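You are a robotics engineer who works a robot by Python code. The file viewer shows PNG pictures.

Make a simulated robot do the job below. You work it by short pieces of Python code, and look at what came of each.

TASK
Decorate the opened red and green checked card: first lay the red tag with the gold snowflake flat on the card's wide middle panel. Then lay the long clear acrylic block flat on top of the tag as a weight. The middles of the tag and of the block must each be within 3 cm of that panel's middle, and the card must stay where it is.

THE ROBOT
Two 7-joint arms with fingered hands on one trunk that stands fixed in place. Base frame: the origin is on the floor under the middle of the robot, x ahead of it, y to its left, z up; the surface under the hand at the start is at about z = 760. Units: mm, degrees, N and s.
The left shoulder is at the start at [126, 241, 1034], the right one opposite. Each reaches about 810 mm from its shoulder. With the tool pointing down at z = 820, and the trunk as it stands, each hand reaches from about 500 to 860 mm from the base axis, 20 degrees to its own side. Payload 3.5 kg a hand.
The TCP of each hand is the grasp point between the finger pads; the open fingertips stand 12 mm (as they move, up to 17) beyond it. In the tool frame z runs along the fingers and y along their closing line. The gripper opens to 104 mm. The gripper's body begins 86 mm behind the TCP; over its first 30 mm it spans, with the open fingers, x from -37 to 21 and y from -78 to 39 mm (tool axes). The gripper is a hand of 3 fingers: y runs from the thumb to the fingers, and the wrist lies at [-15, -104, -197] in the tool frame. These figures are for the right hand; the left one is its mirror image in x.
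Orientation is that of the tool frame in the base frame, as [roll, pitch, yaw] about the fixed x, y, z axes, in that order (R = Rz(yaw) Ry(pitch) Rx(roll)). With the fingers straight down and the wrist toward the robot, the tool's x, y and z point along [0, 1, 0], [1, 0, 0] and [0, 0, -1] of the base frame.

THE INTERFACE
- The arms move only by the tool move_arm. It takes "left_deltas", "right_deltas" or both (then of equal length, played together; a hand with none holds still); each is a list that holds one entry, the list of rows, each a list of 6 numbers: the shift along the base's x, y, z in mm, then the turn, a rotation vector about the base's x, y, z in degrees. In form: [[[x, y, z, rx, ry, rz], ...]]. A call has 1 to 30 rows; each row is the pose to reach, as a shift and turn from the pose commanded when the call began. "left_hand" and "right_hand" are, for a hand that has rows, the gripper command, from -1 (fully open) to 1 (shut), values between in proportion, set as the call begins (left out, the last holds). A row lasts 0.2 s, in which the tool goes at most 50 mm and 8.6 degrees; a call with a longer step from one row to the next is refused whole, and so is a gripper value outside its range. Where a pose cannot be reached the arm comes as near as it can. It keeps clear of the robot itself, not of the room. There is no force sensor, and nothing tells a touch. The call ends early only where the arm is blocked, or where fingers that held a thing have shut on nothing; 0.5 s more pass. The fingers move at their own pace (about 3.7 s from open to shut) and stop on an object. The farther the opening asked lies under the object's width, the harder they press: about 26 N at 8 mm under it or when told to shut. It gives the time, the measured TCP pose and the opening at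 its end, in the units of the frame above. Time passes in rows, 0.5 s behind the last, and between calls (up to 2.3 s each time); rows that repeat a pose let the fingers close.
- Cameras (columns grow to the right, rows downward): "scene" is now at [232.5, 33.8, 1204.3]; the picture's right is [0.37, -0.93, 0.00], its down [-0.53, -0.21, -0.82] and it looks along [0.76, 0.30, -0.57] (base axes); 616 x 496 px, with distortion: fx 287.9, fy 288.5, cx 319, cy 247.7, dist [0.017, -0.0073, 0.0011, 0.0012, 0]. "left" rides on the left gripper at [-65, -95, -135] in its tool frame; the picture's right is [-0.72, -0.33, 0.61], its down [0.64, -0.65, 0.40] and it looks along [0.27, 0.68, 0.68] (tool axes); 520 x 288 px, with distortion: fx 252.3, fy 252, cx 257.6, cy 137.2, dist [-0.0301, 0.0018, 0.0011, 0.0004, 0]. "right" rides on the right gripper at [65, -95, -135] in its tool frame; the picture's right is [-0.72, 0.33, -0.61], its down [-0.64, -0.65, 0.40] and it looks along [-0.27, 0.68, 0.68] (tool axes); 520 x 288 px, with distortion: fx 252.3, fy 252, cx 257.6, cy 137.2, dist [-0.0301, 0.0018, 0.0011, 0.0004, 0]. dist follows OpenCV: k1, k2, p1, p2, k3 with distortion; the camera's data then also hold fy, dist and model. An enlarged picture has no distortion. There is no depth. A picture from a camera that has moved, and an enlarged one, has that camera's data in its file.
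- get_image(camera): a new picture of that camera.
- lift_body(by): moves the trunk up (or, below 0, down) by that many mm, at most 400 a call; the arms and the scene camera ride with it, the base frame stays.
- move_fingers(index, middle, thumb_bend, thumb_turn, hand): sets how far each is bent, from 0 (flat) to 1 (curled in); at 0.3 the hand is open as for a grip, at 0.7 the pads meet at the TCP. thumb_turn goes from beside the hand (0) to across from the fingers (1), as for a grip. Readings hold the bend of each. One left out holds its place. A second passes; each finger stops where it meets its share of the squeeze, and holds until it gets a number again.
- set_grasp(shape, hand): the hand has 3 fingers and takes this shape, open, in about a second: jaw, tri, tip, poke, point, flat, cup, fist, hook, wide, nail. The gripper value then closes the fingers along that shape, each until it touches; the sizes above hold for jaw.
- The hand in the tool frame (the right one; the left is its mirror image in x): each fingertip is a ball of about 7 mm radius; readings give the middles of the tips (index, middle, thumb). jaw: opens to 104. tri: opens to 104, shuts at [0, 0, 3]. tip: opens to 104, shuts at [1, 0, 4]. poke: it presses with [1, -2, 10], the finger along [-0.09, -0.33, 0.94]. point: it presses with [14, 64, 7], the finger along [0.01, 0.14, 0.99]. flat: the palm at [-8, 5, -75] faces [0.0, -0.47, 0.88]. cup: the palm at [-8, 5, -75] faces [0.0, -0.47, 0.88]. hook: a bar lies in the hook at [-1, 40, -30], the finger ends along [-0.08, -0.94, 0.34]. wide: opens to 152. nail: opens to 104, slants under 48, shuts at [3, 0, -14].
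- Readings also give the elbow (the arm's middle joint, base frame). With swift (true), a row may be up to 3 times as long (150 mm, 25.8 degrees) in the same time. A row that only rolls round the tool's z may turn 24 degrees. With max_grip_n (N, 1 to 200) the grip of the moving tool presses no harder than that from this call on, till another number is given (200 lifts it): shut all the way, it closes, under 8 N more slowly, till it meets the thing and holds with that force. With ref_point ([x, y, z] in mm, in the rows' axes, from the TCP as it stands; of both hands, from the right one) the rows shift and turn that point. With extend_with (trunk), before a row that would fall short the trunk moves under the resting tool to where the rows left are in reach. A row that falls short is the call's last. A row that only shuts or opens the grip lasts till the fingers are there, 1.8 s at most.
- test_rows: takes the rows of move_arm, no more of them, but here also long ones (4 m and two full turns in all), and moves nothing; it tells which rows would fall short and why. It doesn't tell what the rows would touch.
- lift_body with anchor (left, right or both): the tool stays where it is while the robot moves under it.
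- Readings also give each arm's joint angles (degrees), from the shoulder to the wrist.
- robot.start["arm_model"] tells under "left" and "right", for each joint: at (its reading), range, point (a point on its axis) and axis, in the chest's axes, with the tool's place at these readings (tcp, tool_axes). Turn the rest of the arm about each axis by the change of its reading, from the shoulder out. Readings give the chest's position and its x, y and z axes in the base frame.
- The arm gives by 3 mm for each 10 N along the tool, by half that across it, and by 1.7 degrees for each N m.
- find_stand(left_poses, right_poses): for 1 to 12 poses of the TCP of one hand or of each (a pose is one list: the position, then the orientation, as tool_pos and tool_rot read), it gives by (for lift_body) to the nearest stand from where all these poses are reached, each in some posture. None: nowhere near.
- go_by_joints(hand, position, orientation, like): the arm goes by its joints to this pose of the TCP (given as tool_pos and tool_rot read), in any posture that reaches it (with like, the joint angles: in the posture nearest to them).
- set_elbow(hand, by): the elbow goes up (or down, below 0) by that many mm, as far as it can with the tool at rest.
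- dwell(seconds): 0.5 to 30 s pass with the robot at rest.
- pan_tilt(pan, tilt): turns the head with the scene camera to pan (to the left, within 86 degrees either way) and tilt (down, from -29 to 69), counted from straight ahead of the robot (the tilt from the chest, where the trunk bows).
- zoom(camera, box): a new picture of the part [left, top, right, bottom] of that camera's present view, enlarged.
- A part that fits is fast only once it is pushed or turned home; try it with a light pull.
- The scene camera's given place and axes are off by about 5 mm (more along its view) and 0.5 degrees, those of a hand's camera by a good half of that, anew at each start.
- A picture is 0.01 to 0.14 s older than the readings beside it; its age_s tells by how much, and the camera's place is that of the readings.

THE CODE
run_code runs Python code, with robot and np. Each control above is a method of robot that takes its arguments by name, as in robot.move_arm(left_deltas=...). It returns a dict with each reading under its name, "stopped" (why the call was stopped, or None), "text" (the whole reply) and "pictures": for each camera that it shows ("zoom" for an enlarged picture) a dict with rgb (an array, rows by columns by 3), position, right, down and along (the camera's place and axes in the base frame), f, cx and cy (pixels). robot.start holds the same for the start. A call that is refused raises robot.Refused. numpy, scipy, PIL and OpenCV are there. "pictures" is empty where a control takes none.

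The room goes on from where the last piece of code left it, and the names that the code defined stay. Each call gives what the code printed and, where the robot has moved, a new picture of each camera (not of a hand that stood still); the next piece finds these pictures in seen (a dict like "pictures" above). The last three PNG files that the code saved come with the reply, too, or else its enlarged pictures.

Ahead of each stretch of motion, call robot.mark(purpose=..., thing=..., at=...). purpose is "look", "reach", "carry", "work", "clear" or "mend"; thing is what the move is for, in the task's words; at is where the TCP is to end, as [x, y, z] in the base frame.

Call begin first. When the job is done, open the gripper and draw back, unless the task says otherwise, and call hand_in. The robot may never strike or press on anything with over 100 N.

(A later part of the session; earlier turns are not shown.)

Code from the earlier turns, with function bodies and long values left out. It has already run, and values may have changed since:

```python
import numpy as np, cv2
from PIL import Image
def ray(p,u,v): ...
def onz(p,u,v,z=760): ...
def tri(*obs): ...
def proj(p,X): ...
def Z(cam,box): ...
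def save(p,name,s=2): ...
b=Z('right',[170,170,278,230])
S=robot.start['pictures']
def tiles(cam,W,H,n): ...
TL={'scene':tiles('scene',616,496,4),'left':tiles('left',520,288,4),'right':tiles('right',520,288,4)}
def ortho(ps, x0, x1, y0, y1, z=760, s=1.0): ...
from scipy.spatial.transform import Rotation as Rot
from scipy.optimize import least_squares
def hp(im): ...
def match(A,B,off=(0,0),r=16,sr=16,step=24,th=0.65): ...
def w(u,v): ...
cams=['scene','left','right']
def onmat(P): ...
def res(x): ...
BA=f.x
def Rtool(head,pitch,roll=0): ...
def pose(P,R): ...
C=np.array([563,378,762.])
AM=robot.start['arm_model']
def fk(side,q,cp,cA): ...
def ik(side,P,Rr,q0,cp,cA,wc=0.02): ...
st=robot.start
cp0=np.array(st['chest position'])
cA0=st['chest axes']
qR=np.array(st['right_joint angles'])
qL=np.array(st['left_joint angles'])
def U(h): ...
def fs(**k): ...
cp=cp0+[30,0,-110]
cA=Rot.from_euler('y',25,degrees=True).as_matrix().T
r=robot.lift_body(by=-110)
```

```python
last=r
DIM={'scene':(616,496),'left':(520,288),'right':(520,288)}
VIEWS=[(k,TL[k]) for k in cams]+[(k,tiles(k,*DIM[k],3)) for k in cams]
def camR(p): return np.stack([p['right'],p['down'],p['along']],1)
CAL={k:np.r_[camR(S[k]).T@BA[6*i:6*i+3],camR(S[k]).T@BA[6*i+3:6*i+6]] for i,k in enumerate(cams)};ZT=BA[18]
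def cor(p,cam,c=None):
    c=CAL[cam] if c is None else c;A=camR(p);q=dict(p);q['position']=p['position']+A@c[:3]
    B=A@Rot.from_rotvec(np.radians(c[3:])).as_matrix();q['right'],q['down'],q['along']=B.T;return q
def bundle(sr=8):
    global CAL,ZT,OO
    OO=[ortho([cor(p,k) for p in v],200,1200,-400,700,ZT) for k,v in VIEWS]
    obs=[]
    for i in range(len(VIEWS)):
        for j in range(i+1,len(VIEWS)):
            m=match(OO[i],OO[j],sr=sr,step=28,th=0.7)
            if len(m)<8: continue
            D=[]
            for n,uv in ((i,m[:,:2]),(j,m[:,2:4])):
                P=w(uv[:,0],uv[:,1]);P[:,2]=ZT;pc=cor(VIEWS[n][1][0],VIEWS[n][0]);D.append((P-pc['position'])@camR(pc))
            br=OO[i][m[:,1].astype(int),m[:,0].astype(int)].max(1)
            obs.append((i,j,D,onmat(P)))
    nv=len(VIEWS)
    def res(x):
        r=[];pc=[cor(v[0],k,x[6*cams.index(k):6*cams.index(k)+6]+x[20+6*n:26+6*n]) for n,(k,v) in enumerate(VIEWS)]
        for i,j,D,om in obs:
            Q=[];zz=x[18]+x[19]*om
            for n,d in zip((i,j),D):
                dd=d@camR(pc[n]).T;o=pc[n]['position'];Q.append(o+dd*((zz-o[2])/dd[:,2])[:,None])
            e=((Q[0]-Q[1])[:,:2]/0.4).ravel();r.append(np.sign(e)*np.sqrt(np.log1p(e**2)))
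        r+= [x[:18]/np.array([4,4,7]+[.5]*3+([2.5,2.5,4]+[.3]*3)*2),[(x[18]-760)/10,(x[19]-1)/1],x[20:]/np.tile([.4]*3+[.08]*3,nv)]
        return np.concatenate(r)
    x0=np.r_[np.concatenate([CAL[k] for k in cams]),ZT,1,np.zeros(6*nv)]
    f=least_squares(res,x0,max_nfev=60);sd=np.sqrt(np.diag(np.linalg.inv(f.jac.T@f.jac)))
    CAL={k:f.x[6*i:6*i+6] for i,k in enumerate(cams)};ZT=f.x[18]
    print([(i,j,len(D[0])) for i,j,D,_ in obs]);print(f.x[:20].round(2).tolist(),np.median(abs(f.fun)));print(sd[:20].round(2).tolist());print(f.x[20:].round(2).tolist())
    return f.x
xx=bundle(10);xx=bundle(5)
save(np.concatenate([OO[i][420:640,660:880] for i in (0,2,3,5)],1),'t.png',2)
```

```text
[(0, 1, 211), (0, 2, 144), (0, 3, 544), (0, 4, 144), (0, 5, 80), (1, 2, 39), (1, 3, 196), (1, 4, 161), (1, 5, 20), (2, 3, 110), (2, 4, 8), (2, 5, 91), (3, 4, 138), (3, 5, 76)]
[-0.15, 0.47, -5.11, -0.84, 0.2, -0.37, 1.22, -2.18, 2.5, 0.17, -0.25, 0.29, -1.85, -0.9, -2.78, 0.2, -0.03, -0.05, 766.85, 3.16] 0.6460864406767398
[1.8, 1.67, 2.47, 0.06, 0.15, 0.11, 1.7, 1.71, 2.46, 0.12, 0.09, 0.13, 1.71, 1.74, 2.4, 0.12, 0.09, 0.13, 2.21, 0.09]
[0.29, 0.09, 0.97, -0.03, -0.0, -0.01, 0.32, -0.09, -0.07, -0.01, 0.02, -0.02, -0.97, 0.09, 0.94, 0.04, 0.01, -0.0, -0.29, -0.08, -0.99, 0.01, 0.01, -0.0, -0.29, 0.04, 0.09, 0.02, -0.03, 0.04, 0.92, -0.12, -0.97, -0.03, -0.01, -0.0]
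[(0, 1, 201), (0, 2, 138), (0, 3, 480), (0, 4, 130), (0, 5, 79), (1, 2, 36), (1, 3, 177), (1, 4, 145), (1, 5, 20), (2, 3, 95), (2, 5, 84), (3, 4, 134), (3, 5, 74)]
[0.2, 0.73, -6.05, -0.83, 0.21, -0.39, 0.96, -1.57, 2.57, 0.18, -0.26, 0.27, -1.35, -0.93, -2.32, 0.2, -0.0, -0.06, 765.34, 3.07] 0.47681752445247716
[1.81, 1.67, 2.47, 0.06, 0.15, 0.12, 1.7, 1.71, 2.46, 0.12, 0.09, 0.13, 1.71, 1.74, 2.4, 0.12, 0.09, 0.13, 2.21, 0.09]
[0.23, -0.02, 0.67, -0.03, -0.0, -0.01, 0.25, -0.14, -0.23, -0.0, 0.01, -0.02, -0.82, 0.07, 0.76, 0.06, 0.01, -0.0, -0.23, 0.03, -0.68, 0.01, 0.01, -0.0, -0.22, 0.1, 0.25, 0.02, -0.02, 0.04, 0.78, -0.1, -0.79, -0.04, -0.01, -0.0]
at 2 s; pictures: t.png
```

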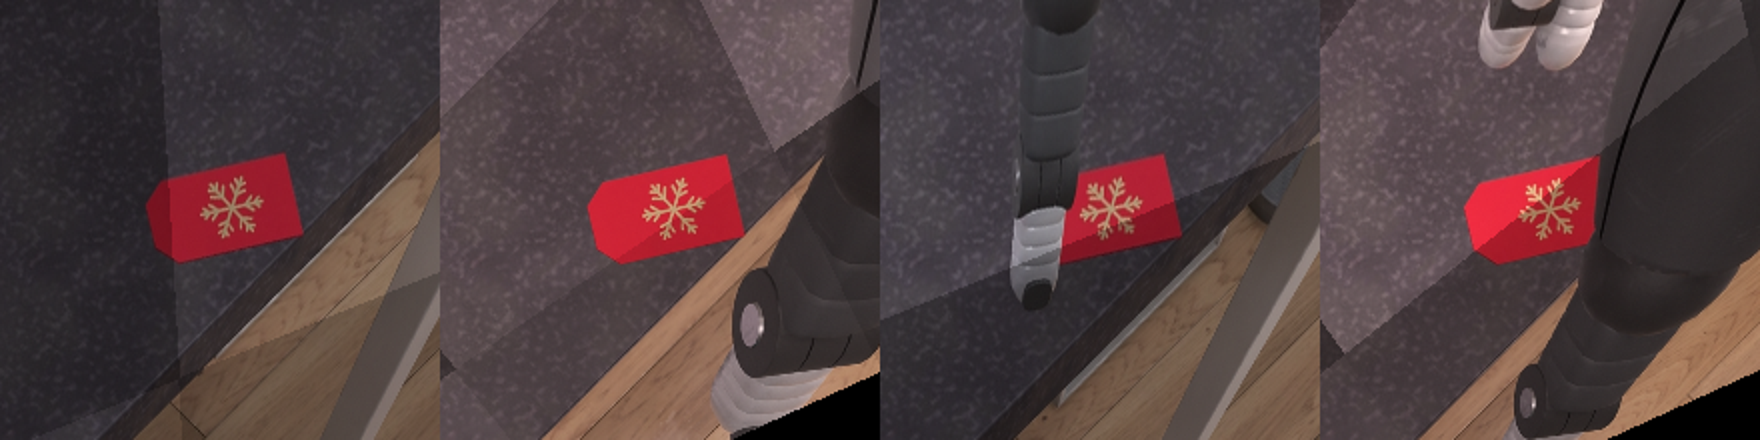

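```python
from scipy.interpolate import PchipInterpolator
def cur(side,r=None):
    r=r or last;return np.array(r[side+'_tool_pos'],float),Rot.from_euler('xyz',r[side+'_tool_rot'],degrees=True)
def rows_from(P0,R0,poses): return [[float(v) for v in np.r_[P-P0,np.degrees((R*R0.inv()).as_rotvec())]] for P,R in poses]
def path(P0,R0,wps,v=40,wv=7,ease=True,nmin=1,n=None):
    Ps=[P0]+[np.array(p,float) for p,_ in wps];Rs=[R0]+[R for _,R in wps]
    d=[max(np.linalg.norm(Ps[i+1]-Ps[i])/v,np.degrees((Rs[i+1]*Rs[i].inv()).magnitude())/wv,1e-3) for i in range(len(wps))]
    s=np.r_[0,np.cumsum(d)];f=PchipInterpolator(s,np.array([np.r_[P,(R*R0.inv()).as_rotvec()] for P,R in zip(Ps,Rs)]))
    n=n or max(nmin,int(np.ceil(s[-1])))
    while True:
        t=np.arange(1,n+1)/n
        if ease: t=0.6*t+0.4*(3*t**2-2*t**3)
        out=[(x[:3],Rot.from_rotvec(x[3:])*R0) for x in f(t*s[-1])];al=[(P0,R0)]+out
        if all(np.linalg.norm(al[i+1][0]-al[i][0])<48 and np.degrees((al[i+1][1]*al[i][1].inv()).magnitude())<8.3 for i in range(n)): return out
        n+=1
FT=np.array([-2.8,58.5,3.1])
def tcp_for(tip,R,off=FT): return np.array(tip,float)-R.apply(off)
TC=np.array([674.9,-71.4,0]);N=U(45)
P0,R0=cur('right');cp=np.array(last['chest position']);cA=last['chest axes']
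Rh=Rtool(90,45);tip=TC+3*U(102.7)+[0,0,764+8]
hov=(tcp_for(tip+[0,0,28],Rh),Rh)
Rm=Rtool(50,68);mid=(np.array([625,-100,850.]),Rm)
Rd=Rtool(45,45);drag=(tcp_for(tip-28*N,Rd),Rd)
pin=(TC-57*N+[0,0,764],Rtool(60,3))
seq=[mid,hov,(tcp_for(tip,Rh),Rh),drag,pin,(pin[0]+[0,0,60],Rtool(60,20)),(np.array([600,50,880.]),Rtool(65,45)),(C+[-3,-7,46],Rtool(68,45)),(C+[-8,-20,35],Rtool(68,68))]
print(robot.test_rows(right_deltas=[rows_from(P0,R0,seq)])['text'])
q=np.array(last['right_joint angles'])
for P,R in seq:
    q,e=ik('right',P,R,q,cp,cA);pts=fk('right',q,cp,cA)[2];print(P,q,round(e,1),pts[3],pts[5])
pp=path(P0,R0,[mid,hov])
for P,R in pp:
    th=P+R.apply([0,-60,2]);print(P+R.apply(FT),th,round(th@N-390))
```

```text
right hand would fall short: row 2, 3, 4, 9 (row 2: joint 7 at its end (1 is at the shoulder); short by 91.0 mm and 41.0 degrees; no clear posture reaches the last pose from here; it does with the tool turned by [14.0, 5.0, 4.0] degrees about the base axes; with extend_with the robot looks for a place from which the rows are in reach)
right fingertips at the last pose, as now bent (base frame): [[571.0, 412.0, 816.0], [587.0, 407.0, 815.0], [535.0, 309.0, 773.0]]
[ 625. -100.  850.] [ 109.9   52.3  -66.7  115.7 -100.3   50.7 -163.6] 0.0 [ 382.5 -463.4  905.5] [ 526.9 -240.4  993.8]
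[ 671.4 -112.   760.8] [ 123.8   35.1 -126.    63.3 -157.1  -67.1 -113.6] 0.1 [ 437.6 -395.   934. ] [ 686.4 -325.3  826.5]
[ 671.4 -112.   732.8] [ 121.4   33.  -129.1   60.7 -153.7  -68.6 -117.8] 0.0 [ 442.9 -386.4  922.2] [ 686.5 -325.3  798.5]
[ 621.7 -117.1  732.8] [  70.    61.4  -60.2  122.8 -164.    13.7 -129.2] 0.1 [ 302.5 -493.5  806.7] [ 481.6 -278.6  798.6]
[ 634.6 -111.7  764. ] [  58.    44.7  -53.1   91.1 -154.7  -48.4 -147.6] 0.0 [ 312.9 -436.7  730.1] [ 546.4 -294.6  670.2]
[ 634.6 -111.7  824. ] [  75.6   59.   -62.1  108.3 -150.1  -24.1 -139.1] 0.0 [ 320.  -486.3  811.8] [ 537.1 -310.7  793.4]
[600.  50. 880.] [ 115.5   39.6  -83.3  115.4 -126.2   17.5 -141.6] 0.0 [ 427.9 -411.1  916.6] [ 523.5 -149.7  945.7]
[560. 371. 808.] [  99.4  -21.3  -79.2   65.7 -155.9   22.8 -135.8] 0.0 [ 437.9 -104.9  843.4] [494.1 167.6 873.7]
[555. 358. 797.] [ 119.   -23.   -90.    60.8 -113.2   32.1 -149.8] 13.2 [443.5 -96.4 929.5] [502.3 177.2 932.3]
[649.1 -26.1 870.3] [530.7 -32.5 867. ] -38
[651.7 -32.1 871.8] [534.6 -49.2 864. ] -47
[654.3 -38.5 872.9] [540.  -67.5 860. ] -56
[656.7 -44.9 873.4] [547.1 -86.1 855. ] -64
[658.7 -50.7 873.4] [ 555.7 -104.   848.8] -71
[660.4 -55.4 872.6] [ 565.8 -119.9  841.8] -75
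[661.7 -58.4 871.1] [ 577.2 -132.8  834. ] -76
[662.7 -59.4 869.1] [ 589.5 -141.9  825.8] -74
[663.7 -59.4 864.6] [ 602.4 -148.   815.2] -69
[665.  -60.2 856.4] [ 615.7 -152.4  800.5] -62
[666.5 -61.5 845.6] [ 628.9 -155.1  783.2] -55
[668.3 -63.3 833.6] [ 641.5 -156.1  765. ] -47
[670.3 -65.1 821.3] [ 653.  -155.9  747.1] -38
[672.3 -66.9 809.9] [ 663.1 -154.7  730.8] -31
[674.2 -68.5 800. ] [ 671.4 -153.   717. ] -23
at 2 s; pictures: scene
```

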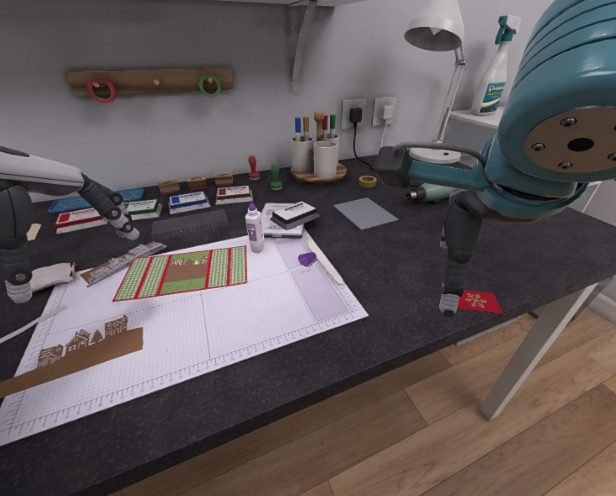

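```python
for (hm,pm),(h1,p1_),h2 in [((30,42),(85,35),42),((25,45),(85,40),42),((35,35),(85,32),42)]:
    Rh=Rtool(h1,p1_);hov=(tcp_for(tip+[0,0,25],Rh),Rh)
    Rm=Rtool(hm,pm);mid=(tcp_for([650,-80,850],Rm),Rm)
    Rd=Rtool(h2,p1_);drag=(tcp_for(tip-28*N,Rd),Rd)
    pin=(TC-57*N+[0,0,764],Rtool(62,3))
    seq=[mid,hov,(tcp_for(tip,Rh),Rh),drag,pin,(pin[0]+[0,0,60],Rtool(60,20)),(np.array([600,50,880.]),Rtool(65,45)),(C+[-3,-7,46],Rtool(68,45)),(C+[-8,-20,35],Rtool(68,58)),(C+[-18,-45,35],Rtool(68,68))]
    print(robot.test_rows(right_deltas=[rows_from(P0,R0,seq)])['text'])
    pp=path(P0,R0,[mid,hov])
    for P,R in pp:
        th=P+R.apply([0,-60,2]);print(P+R.apply(FT),th,round(th@N-390))
e1=Z('scene',[380,250,600,425])
```

```text
right hand would fall short: row 1, 2 (row 1: joint 5 at its end (1 is at the shoulder); short by 21.0 mm and 11.0 degrees; another posture of the arm reaches the last pose; with extend_with the robot looks for a place from which the rows are in reach)
right fingertips at the last pose, as now bent (base frame): [[561.0, 387.0, 816.0], [577.0, 382.0, 815.0], [525.0, 284.0, 773.0]]
[647.5 -28.6 869.2] [529.5 -28.7 858.2] -36
[648.1 -37.3 869.8] [532.1 -41.2 845.6] -43
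[648.3 -46.7 870. ] [536.4 -55.  831.8] -50
[648.1 -56.2 869.6] [542.4 -69.3 817.5] -55
[647.6 -65.  868.1] [550.  -83.3 803.4] -60
[647.2 -72.6 865.1] [558.5 -96.1 790.1] -63
[647.4 -78.  860.5] [ 567.2 -106.8  778.1] -64
[648.7 -80.4 854.1] [ 575.4 -114.7  767.6] -64
[651.4 -79.1 846.2] [ 582.7 -119.7  758.5] -63
[654.5 -77.1 838.3] [ 591.2 -124.1  749.8] -60
[657.9 -74.9 830.7] [ 601.1 -128.   741.2] -55
[661.2 -72.9 823.6] [ 612.  -131.3  732.9] -50
[664.3 -71.2 817. ] [ 623.6 -133.9  725. ] -44
[667.3 -69.9 811. ] [ 635.2 -135.6  717.7] -37
[669.9 -69.1 805.6] [ 646.3 -136.6  711.1] -30
[672.3 -68.6 800.9] [ 656.6 -137.   705.4] -23
[674.2 -68.5 797. ] [ 665.4 -136.8  700.6] -16
right hand would fall short: row 1 (row 1: joint 5 at its end (1 is at the shoulder); short by 17.0 mm and 9.0 degrees; another posture of the arm reaches the last pose; with extend_with the robot looks for a place from which the rows are in reach)
right fingertips at the last pose, as now bent (base frame): [[561.0, 387.0, 816.0], [577.0, 382.0, 815.0], [525.0, 284.0, 773.0]]
[647.5 -28.9 868.7] [529.5 -28.6 857.6] -36
[648.1 -38.1 868.7] [532.2 -41.1 844.2] -43
[648.3 -47.8 868.5] [536.5 -54.8 829.7] -49
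[648.  -57.6 867.5] [542.5 -69.2 814.8] -55
[647.5 -66.6 865.5] [549.9 -83.2 800.4] -60
[647.3 -74.  861.8] [558.  -95.9 787.1] -63
[648.1 -78.8 856.5] [ 565.9 -106.3  775.6] -65
[650.3 -79.9 849.3] [ 572.8 -113.8  766.2] -65
[653.4 -78.9 841.4] [ 580.  -119.8  757.8] -65
[656.7 -77.5 833.9] [ 588.7 -125.6  749.5] -63
[660.  -75.8 826.8] [ 598.8 -131.   741.6] -59
[663.2 -73.9 820.3] [ 609.9 -135.6  734.1] -55
[666.  -72.2 814.3] [ 621.7 -139.3  727.2] -49
[668.6 -70.7 808.9] [ 633.5 -142.1  721. ] -42
[670.8 -69.6 804.3] [ 645.  -143.8  715.5] -36
[672.7 -68.9 800.3] [ 655.5 -144.7  710.8] -29
[674.2 -68.5 797. ] [ 664.7 -144.9  706.9] -22
every row is in reach
right fingertips at the last pose, as now bent (base frame): [[561.0, 387.0, 816.0], [577.0, 382.0, 815.0], [525.0, 284.0, 773.0]]
[647.6 -28.  870.1] [529.7 -28.  858.2] -35
[648.3 -36.1 871.6] [532.7 -39.6 845.6] -41
[648.4 -44.8 872.7] [537.4 -52.3 831.9] -47
[648.1 -53.6 873. ] [543.9 -65.6 817.7] -52
[647.4 -62.  872.2] [552.  -78.8 803.8] -55
[646.7 -69.6 869.8] [561.2 -90.9 790.5] -57
[646.5 -75.6 865.8] [ 570.9 -101.5  778.2] -58
[647.1 -79.4 860.1] [ 580.4 -109.9  767. ] -57
[649.  -80.5 853. ] [ 589.  -115.7  757. ] -55
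[651.9 -78.8 844.9] [ 597.  -119.3  748. ] -52
[655.3 -76.7 836.8] [ 606.3 -122.5  739.1] -48
[658.8 -74.7 829. ] [ 616.6 -125.3  730.5] -43
[662.3 -72.9 821.5] [ 627.4 -127.6  722.4] -37
[665.7 -71.3 814.4] [ 638.2 -129.3  714.8] -30
[668.9 -70.1 807.9] [ 648.5 -130.5  708. ] -24
[671.8 -69.1 802. ] [ 657.9 -131.3  702.1] -18
[674.2 -68.5 797. ] [ 665.9 -131.7  697.1] -12
at 2 s; pictures: scene, 185_zoom.png
```

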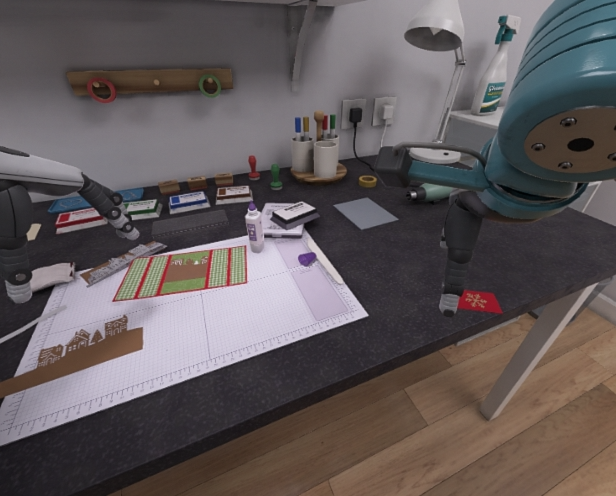

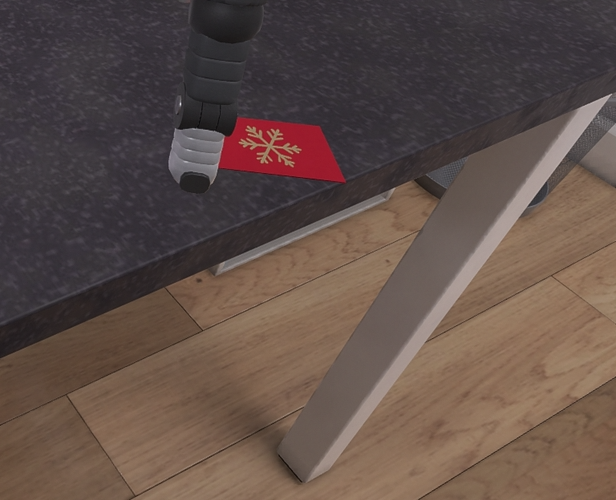

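```python
print('leg',onz(cor(e1,'scene'),305,480,0))
def show(r):
    for k in ('stopped','clock','left_tool_pos','left_tool_rot','left_width','right_tool_pos','right_tool_rot','right_width','right_fingertips','right_bend','right_joint angles','right_elbow','chest position'): print(k,r.get(k))
rows=rows_from(P0,R0,pp)
t=robot.test_rows(right_deltas=[rows+rows_from(P0,R0,seq[2:])])['text'];print(t)
if t.startswith('every row'):
    robot.mark(purpose='reach',thing='red tag with the gold snowflake',at=seq[2][0].tolist())
    last=robot.move_arm(right_deltas=[rows]);print(last['text']);CMD={'right':pp[-1]};print(pose(*pp[-1]))
```

```text
leg [ 971.5 -353.3    0. ]
right hand would fall short: row 6, 7, 8, 9, 10, 11, 12, 13, 14, 15, 16, 17, 18, 19, 20, 21 (row 6: joint 5 at its end (1 is at the shoulder); short by 7.0 mm and 4.0 degrees; another posture of the arm reaches the last pose; with extend_with the robot looks for a place from which the rows are in reach)
right fingertips at the last pose, as now bent (base frame): [[561.0, 387.0, 816.0], [577.0, 382.0, 815.0], [525.0, 284.0, 773.0]]
at 2 s; pictures: scene
```

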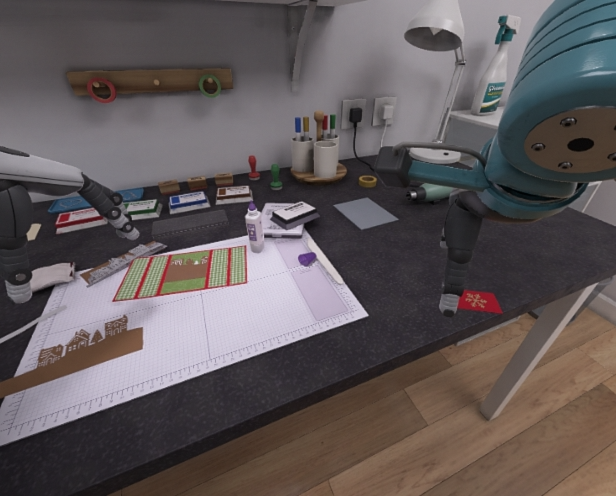

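```python
def ok(side,rows):
    t=robot.test_rows(**{side+'_deltas':[rows]})['text'];return 'OK' if t.startswith('every row') else t.split('(')[1][:16]
for pm in (50,45,40,35,30):
    o=[]
    for hm in (30,35,40,45,50,55,60):
        Rm=Rtool(hm,pm);mid=(tcp_for([650,-80,850],Rm),Rm);pp=path(P0,R0,[mid,hov])
        o.append((hm,ok('right',rows_from(P0,R0,pp+seq[2:5]))))
    print(pm,o)
```

```text
50 [(30, 'OK'), (35, 'OK'), (40, 'OK'), (45, 'OK'), (50, 'OK'), (55, 'OK'), (60, 'OK')]
45 [(30, 'row 7: joint 5 a'), (35, 'OK'), (40, 'OK'), (45, 'OK'), (50, 'OK'), (55, 'OK'), (60, 'OK')]
40 [(30, 'row 6: joint 5 a'), (35, 'row 7: joint 5 a'), (40, 'OK'), (45, 'OK'), (50, 'OK'), (55, 'OK'), (60, 'OK')]
35 [(30, 'row 6: joint 5 a'), (35, 'row 6: joint 5 a'), (40, 'row 6: joint 5 a'), (45, 'row 7: joint 5 a'), (50, 'OK'), (55, 'OK'), (60, 'OK')]
30 [(30, 'row 6: joint 5 a'), (35, 'row 6: joint 5 a'), (40, 'row 6: joint 5 a'), (45, 'row 6: joint 5 a'), (50, 'row 7: joint 5 a'), (55, 'row 7: joint 5 a'), (60, 'OK')]
at 2 s; pictures: scene
```

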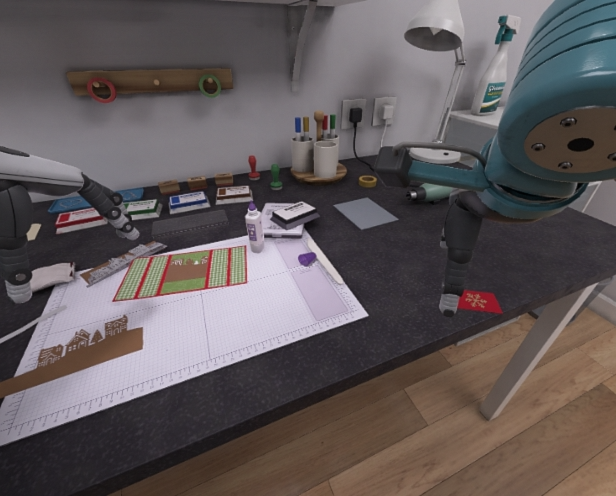

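```python
Rm=Rtool(50,46);mid=(tcp_for([655,-70,845],Rm),Rm);pp=path(P0,R0,[mid,hov])
print([(round((P+R.apply([0,-60,2]))@N-390),round((P+R.apply([0,-60,2]))[2])) for P,R in pp])
robot.mark(purpose='reach',thing='red tag with the gold snowflake',at=seq[2][0].tolist())
last=robot.move_arm(right_deltas=[rows_from(P0,R0,pp)]);print(last['text']);CMD={'right':pp[-1]};print(pose(*pp[-1]))
```

```text
[(-38, 861), (-46, 852), (-55, 841), (-62, 830), (-68, 817), (-71, 804), (-71, 791), (-69, 778), (-64, 766), (-56, 754), (-47, 741), (-38, 728), (-28, 717), (-20, 706), (-12, 697)]
clock: 5.4
left_tool_pos: [435.0, 363.8, 889.5]
left_tool_rot: [179.9, 0.0, 90.1]
left_width: 103.6
left_shape: jaw
left_bend: [0.3, 0.3, 0.3, 0.97]
left_fingertips: [[-6.2, 58.2, 2.9], [11.2, 59.7, 3.4], [0.2, -58.9, 2.0]]
left_joint angles: [48.2, 77.7, 31.1, 137.6, 93.4, -109.3, 43.3]
left_elbow: [217.1, 538.0, 887.2]
right_tool_pos: [667.6, -101.0, 749.7]
right_tool_rot: [122.3, -0.1, 175.2]
right_width: 103.8
right_shape: jaw
right_bend: [0.3, 0.3, 0.3, 0.97]
right_fingertips: [[5.9, 58.2, 2.9], [-11.5, 58.7, 3.3], [0.5, -58.9, 1.6]]
right_joint angles: [112.4, 38.1, -117.1, 65.7, -150.0, -65.8, -123.4]
right_elbow: [427.1, -406.7, 889.0]
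right joints allow a turn about the tool's z of: [70.0, -60.0]
trunk travel left (down, up): [-24.0, 730.0]
chest position: [158.6, -1.3, 928.7]
chest axes: [[0.8977, 0.0001, -0.4407], [0.0, 1.0, 0.0001], [0.4407, 0.0, 0.8977]]
head pan, tilt: [21.7, 34.7]
[668.5201360573687, -101.73061698611345, 749.031936093972, 122.0, 1.2722218725854067e-14, 175.0]
at 5 s; pictures: scene, right
```

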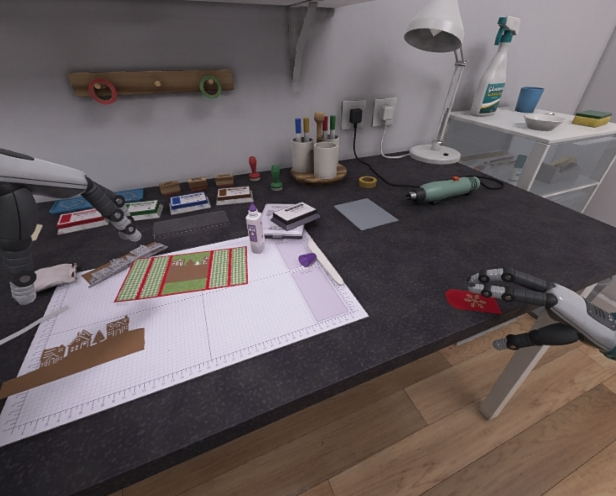

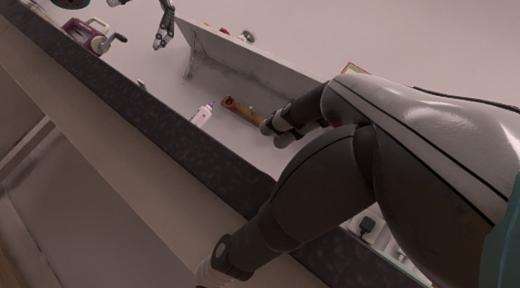

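```python
from PIL import ImageDraw
def tips(side,r=None):
    r=r or last;P,R=cur(side,r);return P+R.apply(np.array(r[side+'_fingertips']))
def draw(p,cam,pts,name,s=2,rad=7,lines=()):
    q=cor(p,cam);im=Image.fromarray(p['rgb']);im=im.resize((im.width*s,im.height*s),Image.BICUBIC);D=ImageDraw.Draw(im)
    for X in pts:
        u,v=(proj(q,X)+.5)*s;rr=max(2,rad*q['f']/((X-q['position'])@q['along'])*s);D.ellipse([u-rr,v-rr,u+rr,v+rr],outline=(0,255,0))
    for L in lines: D.line([tuple((proj(q,X)+.5)*s) for X in L],fill=(255,255,0))
    im.save(name)
h1=Z('right',[170,80,350,200]);s1=Z('scene',[430,255,550,360]);h0=Z('right',[0,0,400,288])
print(tips('right'),h1['position'])
E=[390*N+t*U(135)+[0,0,764] for t in (-560,-500,-400,-200)]
draw(h1,'right',tips('right'),'h1.png',lines=[E]);draw(s1,'scene',tips('right'),'s1.png',lines=[E]);draw(h0,'right',tips('right'),'h0.png',lines=[E])
```

```text
[[ 664.6  -67.1  797.4]
 [ 682.   -67.9  797.5]
 [ 664.5 -131.   699.1]] [ 590.1 -261.   740.5]
at 5 s; pictures: h1.png, s1.png, h0.png
```

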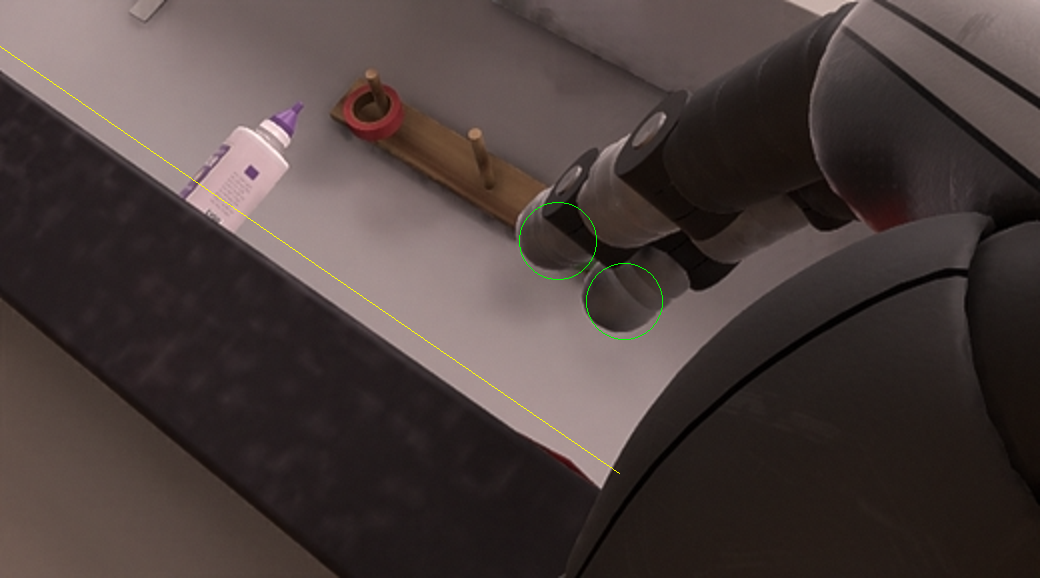

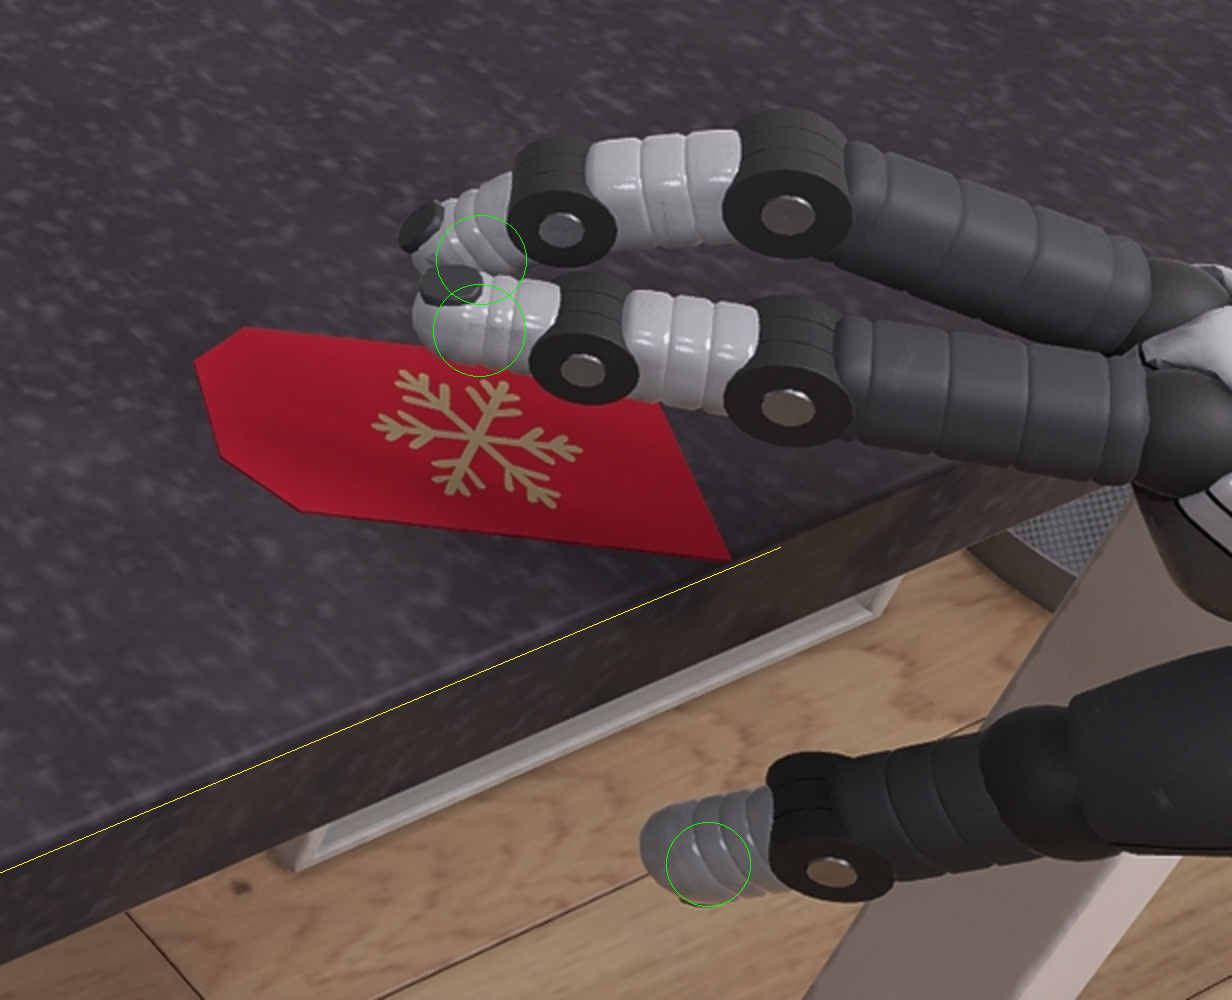

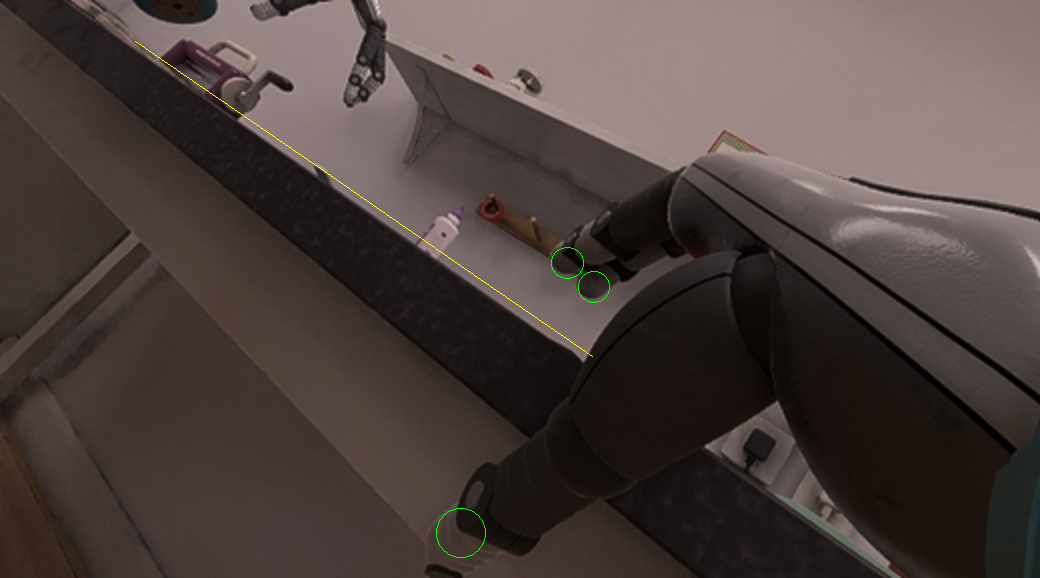

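```python
def onn(p,u,v,n):
    o,d=ray(p,u,v);return o+d*(n-o@N)/(d@N)
q=cor(h1,'right')
for uv in [(0,70),(300,276),(510,425),(570,459),(0,296),(338,575)]: print(uv,onn(q,uv[0]/2-.5,uv[1]/2-.5,390))
q=cor(h0,'right')
for n in (410,430,450): print(n,onn(q,215,270,n))
q=cor(s1,'scene');print(q['position'])
print('leg n',onz(cor(e1,'scene'),305,480,0)@N)
# refit the scene camera with the fingertips as marks
obs=[(tips('right')[0],(462,318)),(tips('right')[1],(460,243)),(tips('right')[2],(688,849))]
for X,uv in obs:
    o,d=ray(q,uv[0]/2-.5,uv[1]/2-.5);print(X-(o+d*((X-o)@d)))
for z in (760,764):
  pts=np.array([onz(q,u/2-.5,v/2-.5,z) for u,v in [(244,327),(194,363),(222,457),(302,511),(731,560),(0,857),(960,463)]]);print(pts,pts@N)
print(tri((q,731/2-.5,560/2-.5),(cor(h1,'right'),570/2-.5,459/2-.5),(cor(b,'right'),585/2-.5,501/2-.5)))
print(tri((cor(h1,'right'),570/2-.5,459/2-.5),(cor(b,'right'),585/2-.5,501/2-.5)))
```

```text
(0, 70) [575.7 -24.2 760.5]
(300, 276) [629.9 -78.3 761.1]
(510, 425) [ 659.8 -108.3  760.9]
(570, 459) [ 666.9 -115.4  761.8]
(0, 296) [600.4 -48.9 730.2]
(338, 575) [ 655.  -103.5  730.2]
410 [676.7 -96.9 681.3]
430 [686.6 -78.5 674.8]
450 [696.5 -60.1 668.2]
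[ 293.6   31.5 1089.7]
leg n 437.1758669915292
[-1.2 -2.6 -0.6]
[-1.6 -3.4 -1. ]
[-1.7 -3.  -0.4]
[[ 697.5  -42.   760. ]
 [ 684.9  -34.4  760. ]
 [ 663.6  -39.5  760. ]
 [ 656.   -51.8  760. ]
 [ 670.5 -114.5  760. ]
 [ 570.4  -13.1  760. ]
 [ 707.9 -151.5  760. ]] [463.5 460.  441.3 427.2 393.1 394.  393.4]
[[ 692.6  -41.1  764. ]
 [ 680.2  -33.6  764. ]
 [ 659.1  -38.7  764. ]
 [ 651.6  -50.8  764. ]
 [ 665.9 -112.7  764. ]
 [ 567.   -12.6  764. ]
 [ 702.8 -149.3  764. ]] [460.7 457.2 438.7 424.8 391.2 392.  391.4]
(array([ 666.9, -114.4,  762.1]), [1.3, 0.5, 1.4])
(array([ 666.3, -115.6,  761.5]), [0.5, 0.5])
at 5 s; pictures: none, as the robot has not moved
```

```python
def go(side,poses,**k):
    global last
    last=robot.move_arm(**{side+'_deltas':[rows_from(*CMD[side],poses)]},**k);CMD[side]=poses[-1]
    P,R=cur(side);print('stopped',last['stopped'],'t',last['clock'],'pos',P,'err',P-CMD[side][0],np.degrees((R*CMD[side][1].inv()).as_rotvec()),'w',last[side+'_width'],last[side+'_bend'],last[side+'_fingertips'],last[side+'_joint angles'],last[side+'_elbow']);print(tips(side))
    ex=[l for l in last['text'].split('\n') if not l.startswith(('left_','right_','clock','chest','head','trunk'))];print(ex)
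tip=np.array([677.8,-72.3,766])
go('right',[(tcp_for(tip+d_,Rh),Rh) for d_ in ([-2,2,20],[-.5,.5,10],[0,0,4],[0,0,0])])
h1=Z('right',[170,80,350,200]);s1=Z('scene',[430,255,550,360])
```

```text
stopped None t 6.5 pos [ 672.4 -105.2  719.1] err [0.3 0.4 1.1] [-0.2  0.  -0. ] w 103.9 [0.3, 0.3, 0.3, 0.97] [[5.5, 58.7, 3.4], [-11.0, 59.5, 4.1], [0.5, -58.9, 1.6]] [107.9, 35.5, -116.6, 59.3, -150.1, -69.3, -124.9] [432.3, -395.9, 870.9]
[[ 669.9  -70.7  767. ]
 [ 686.4  -71.1  767.3]
 [ 669.3 -135.1  668.4]]
["right joints allow a turn about the tool's z of: [70.0, -40.0]"]
at 7 s; pictures: scene, right, 231_zoom.png, 232_zoom.png
```

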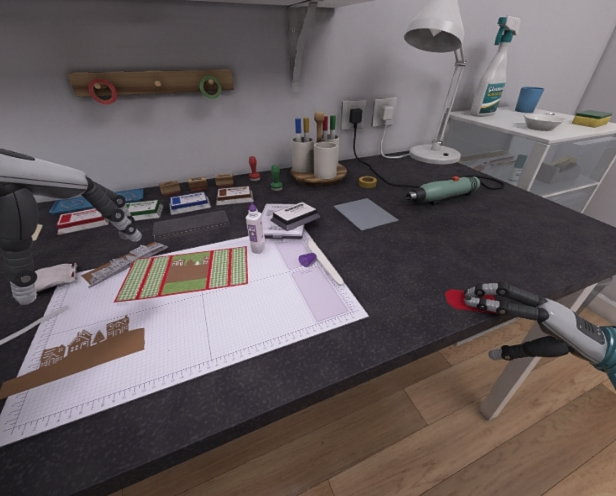

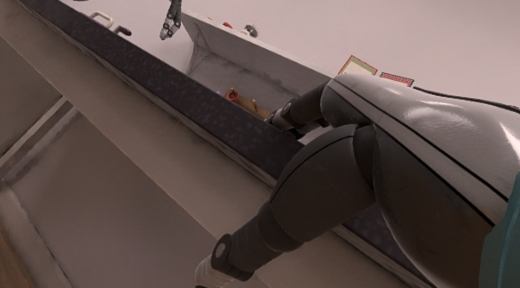

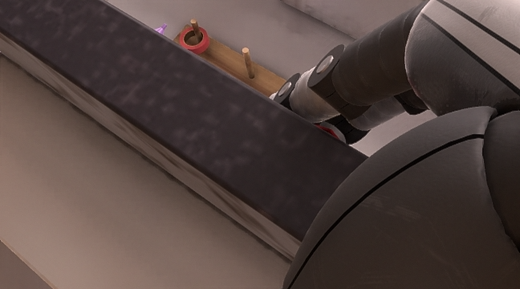

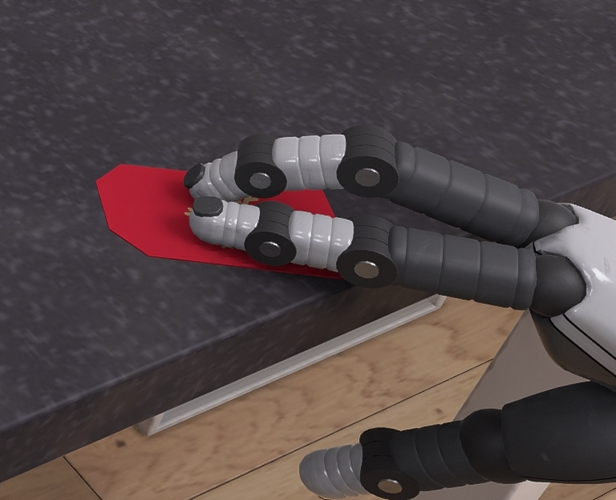

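```python
ps=[]
for t in np.linspace(0,1,11)[1:]:
    e=0.5*t+0.5*(3*t*t-2*t**3);R=Rtool(85-43*e,32);ps.append((tcp_for(tip-25*e*N+[0,0,-1],R),R))
print(ok('right',rows_from(*CMD['right'],ps)))
if ok('right',rows_from(*CMD['right'],ps))=='OK':
    robot.mark(purpose='work',thing='red tag with the gold snowflake',at=ps[-1][0].tolist())
    go('right',ps)
    h1=Z('right',[170,80,350,200]);s1=Z('scene',[430,255,550,360]);save(h1,'h1.png');save(s1,'s1.png')
```

```text
OK
stopped None t 9.3 pos [ 634.3 -111.3  717.5] err [ 1.  -0.9  0.5] [-0.3  0.1  0.2] w 103.9 [0.3, 0.3, 0.3, 0.97] [[5.5, 58.7, 3.4], [-9.9, 59.5, 3.9], [0.5, -58.9, 1.6]] [41.9, 45.4, -34.4, 116.1, -139.8, 4.1, -173.7] [260.1, -441.1, 711.8]
[[ 655.9  -84.1  765.3]
 [ 666.8  -94.9  765.7]
 [ 611.8 -131.3  666.9]]
["right joints allow a turn about the tool's z of: [40.0, -60.0]"]
at 9 s; pictures: scene, right, h1.png, s1.png
```

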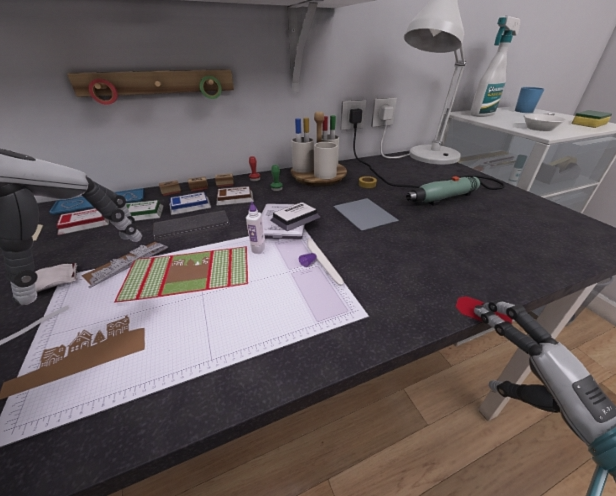

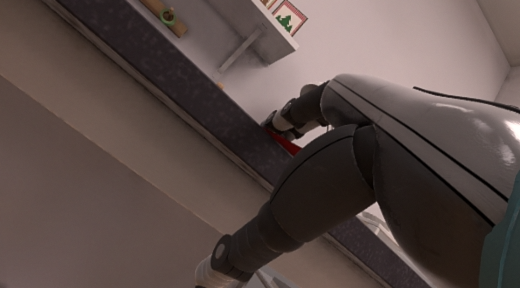

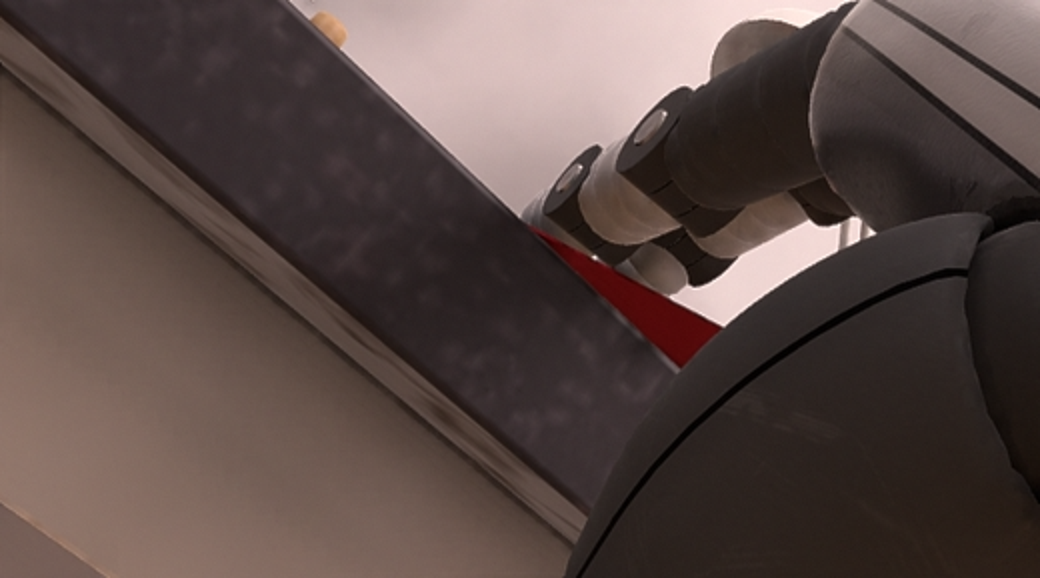

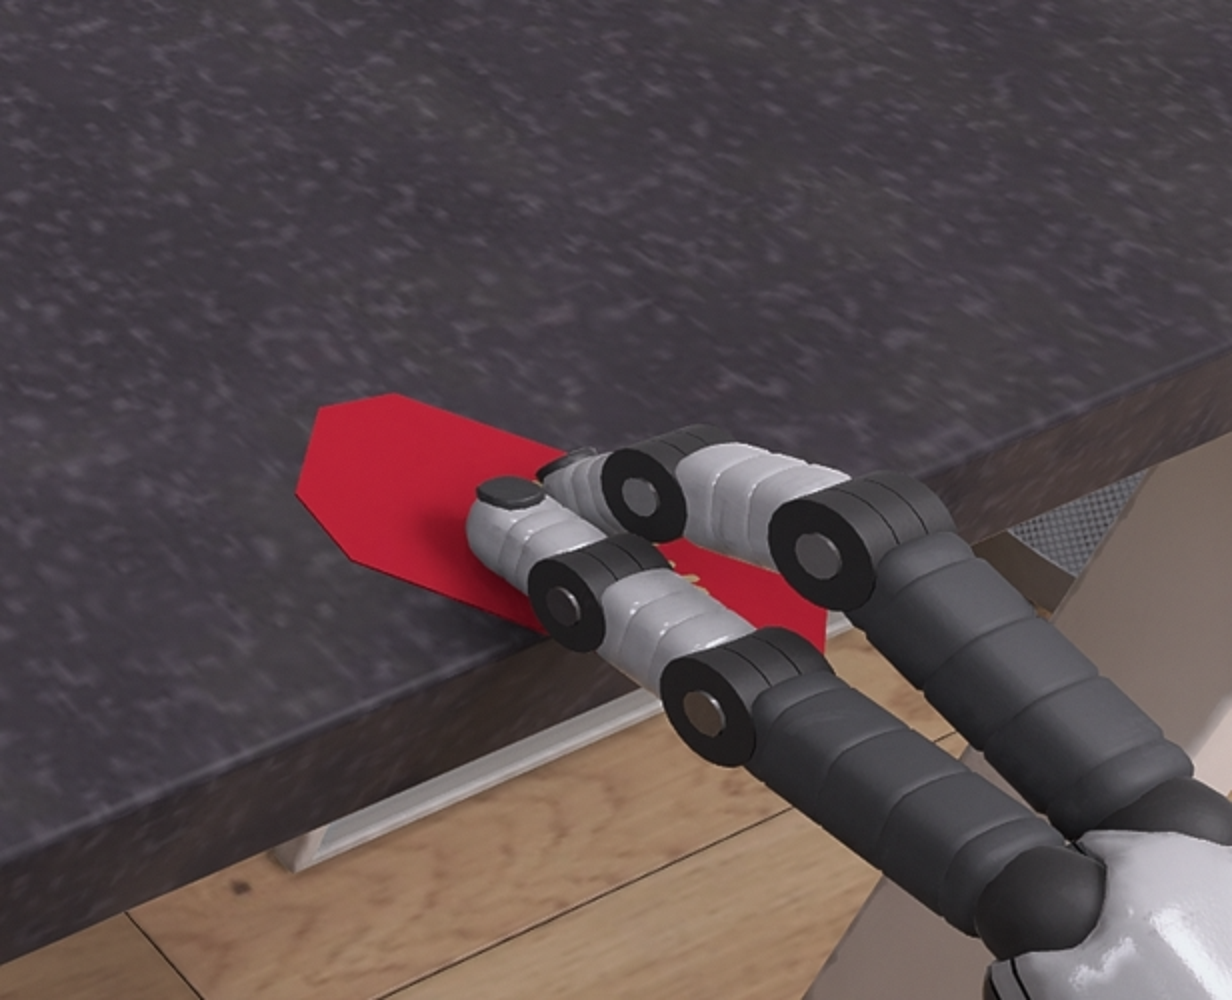

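```python
CAL['scene'][:3]+=camR(s1).T@np.array([-2.0,-2.2,0]);ZT=761.
q=cor(s1,'scene')
TAG=np.array([[27,-21],[37,-11],[37,11],[27,21],[-37,21],[-37,-21]],float)
def fit2(model,pts):
    mc,pc=model.mean(0),pts.mean(0);A=model-mc;B=pts-pc
    th=np.arctan2((A[:,0]*B[:,1]-A[:,1]*B[:,0]).sum(),(A*B).sum());R=np.array([[np.cos(th),-np.sin(th)],[np.sin(th),np.cos(th)]])
    c=pc-R@mc;return c,np.degrees(th),(model@R.T+c-pts)
pts=np.array([onz(q,u/2-.5,v/2-.5,761.7) for u,v in [(393,393),(319,408),(296,493),(351,561),(545,636),(826,612),(825,652),(0,857),(960,463),(559,453)]]);print(pts,pts@N)
print(np.degrees(np.arctan2(*(pts[3]-pts[4])[1::-1])),np.degrees(np.arctan2(*(pts[0]-pts[9])[1::-1])))
c_,th,e=fit2(TAG[:4],pts[:4,:2]);print(c_,th,e,c_@N[:2])
tipc=CMD['right'][0]+CMD['right'][1].apply(FT)
for hh in (55,62,68):
  for pt in (0,5):
    Rp=Rtool(hh,pt);Pp=np.r_[c_,761.4]-26*U(th)-Rp.apply([0,-.5,3.5])
    R1=Rtool(42,32);R2=Rtool(46,29)
    pp=[(tcp_for(tipc+[0,0,8],R1),R1)];pp+=path(*pp[0],[(tcp_for(tipc+[0,0,20]-3*N,R2),R2),(Pp,Rp)])
    print(hh,pt,Pp,Pp@N,len(pp),robot.test_rows(right_deltas=[rows_from(*CMD['right'],pp)])['text'][:200])
```

```text
[[ 686.2  -67.4  761.7]
 [ 677.8  -56.   761.7]
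 [ 656.   -52.7  761.7]
 [ 644.   -60.8  761.7]
 [ 639.1  -88.2  761.7]
 [ 660.6 -128.5  761.7]
 [ 651.7 -127.4  761.7]
 [ 567.   -15.1  761.7]
 [ 704.  -152.9  761.7]
 [ 681.7  -92.4  761.7]] [437.5 439.7 426.6 412.4 389.6 376.2 370.8 390.3 389.6 416.7]
79.85934322529282 79.72005384347979
[661.  -90.8] 81.06034236813046 [[-0.2 -0. ]
 [-0.1 -0. ]
 [-0.1  0.1]
 [ 0.5 -0.1]] 403.1757872508298
55 0 [ 655.  -119.4  761.9] 378.71062495251437 7 every row is in reach
right fingertips at the last pose, as now bent (base frame): [[653.0, -112.0, 821.0], [666.0, -121.0, 821.0], [657.0, -117.0, 703.0]]
55 5 [ 655.  -119.3  762.2] 378.76665699597936 6 every row is in reach
right fingertips at the last pose, as now bent (base frame): [[656.0, -108.0, 821.0], [669.0, -116.0, 821.0], [654.0, -121.0, 703.0]]
62 0 [ 655.3 -119.6  761.9] 378.81038544218643 7 every row is in reach
right fingertips at the last pose, as now bent (base frame): [[652.0, -113.0, 821.0], [667.0, -120.0, 821.0], [657.0, -117.0, 703.0]]
62 5 [ 655.4 -119.6  762.2] 378.8647957669305 6 every row is in reach
right fingertips at the last pose, as now bent (base frame): [[655.0, -109.0, 821.0], [669.0, -115.0, 821.0], [655.0, -122.0, 703.0]]
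68 0 [ 655.7 -119.8  761.9] 378.9356851009735 7 every row is in reach
right fingertips at the last pose, as now bent (base frame): [[652.0, -114.0, 821.0], [667.0, -119.0, 821.0], [657.0, -117.0, 703.0]]
68 5 [ 655.7 -119.7  762.2] 378.9880585391402 7 every row is in reach
right fingertips at the last pose, as now bent (base frame): [[654.0, -109.0, 821.0], [669.0, -114.0, 821.0], [655.0, -122.0, 703.0]]
at 9 s; pictures: scene
```

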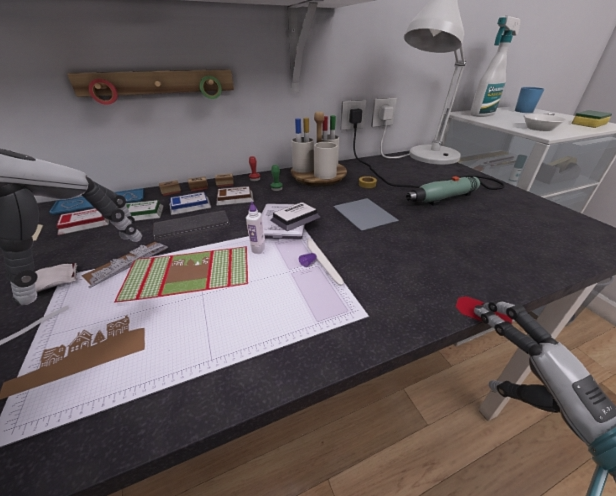

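```python
R1=Rtool(42,32)
ps=[(tcp_for(tipc+d_,R),R) for d_,R in [(-2.5*N,R1),(-5*N,R1),(-5*N+[0,0,2],R1),(-5*N+[0,0,8],R1),(-6*N+[0,0,16],Rtool(46,30))]]
t=ok('right',rows_from(*CMD['right'],ps));print(t)
if t=='OK':
    robot.mark(purpose='work',thing='red tag with the gold snowflake',at=ps[-1][0].tolist())
    go('right',ps)
    h1=Z('right',[170,80,350,200]);s1=Z('scene',[430,255,550,360]);save(h1,'h1.png');save(s1,'s1.png')
```

```text
OK
stopped None t 10.7 pos [ 632.7 -114.1  731.9] err [1.  1.1 0. ] [-0.1  0.4 -0.1] w 103.1 [0.31, 0.3, 0.3, 0.97] [[5.7, 56.5, 2.7], [-11.0, 58.8, 4.2], [0.5, -58.9, 1.6]] [50.0, 52.3, -43.6, 114.4, -135.8, -4.3, -170.4] [275.4, -468.8, 747.3]
[[ 650.2  -88.   779.3]
 [ 663.9  -97.9  780.5]
 [ 612.4 -134.   680.3]]
["right joints allow a turn about the tool's z of: [50.0, -60.0]"]
at 11 s; pictures: scene, right, h1.png, s1.png
```

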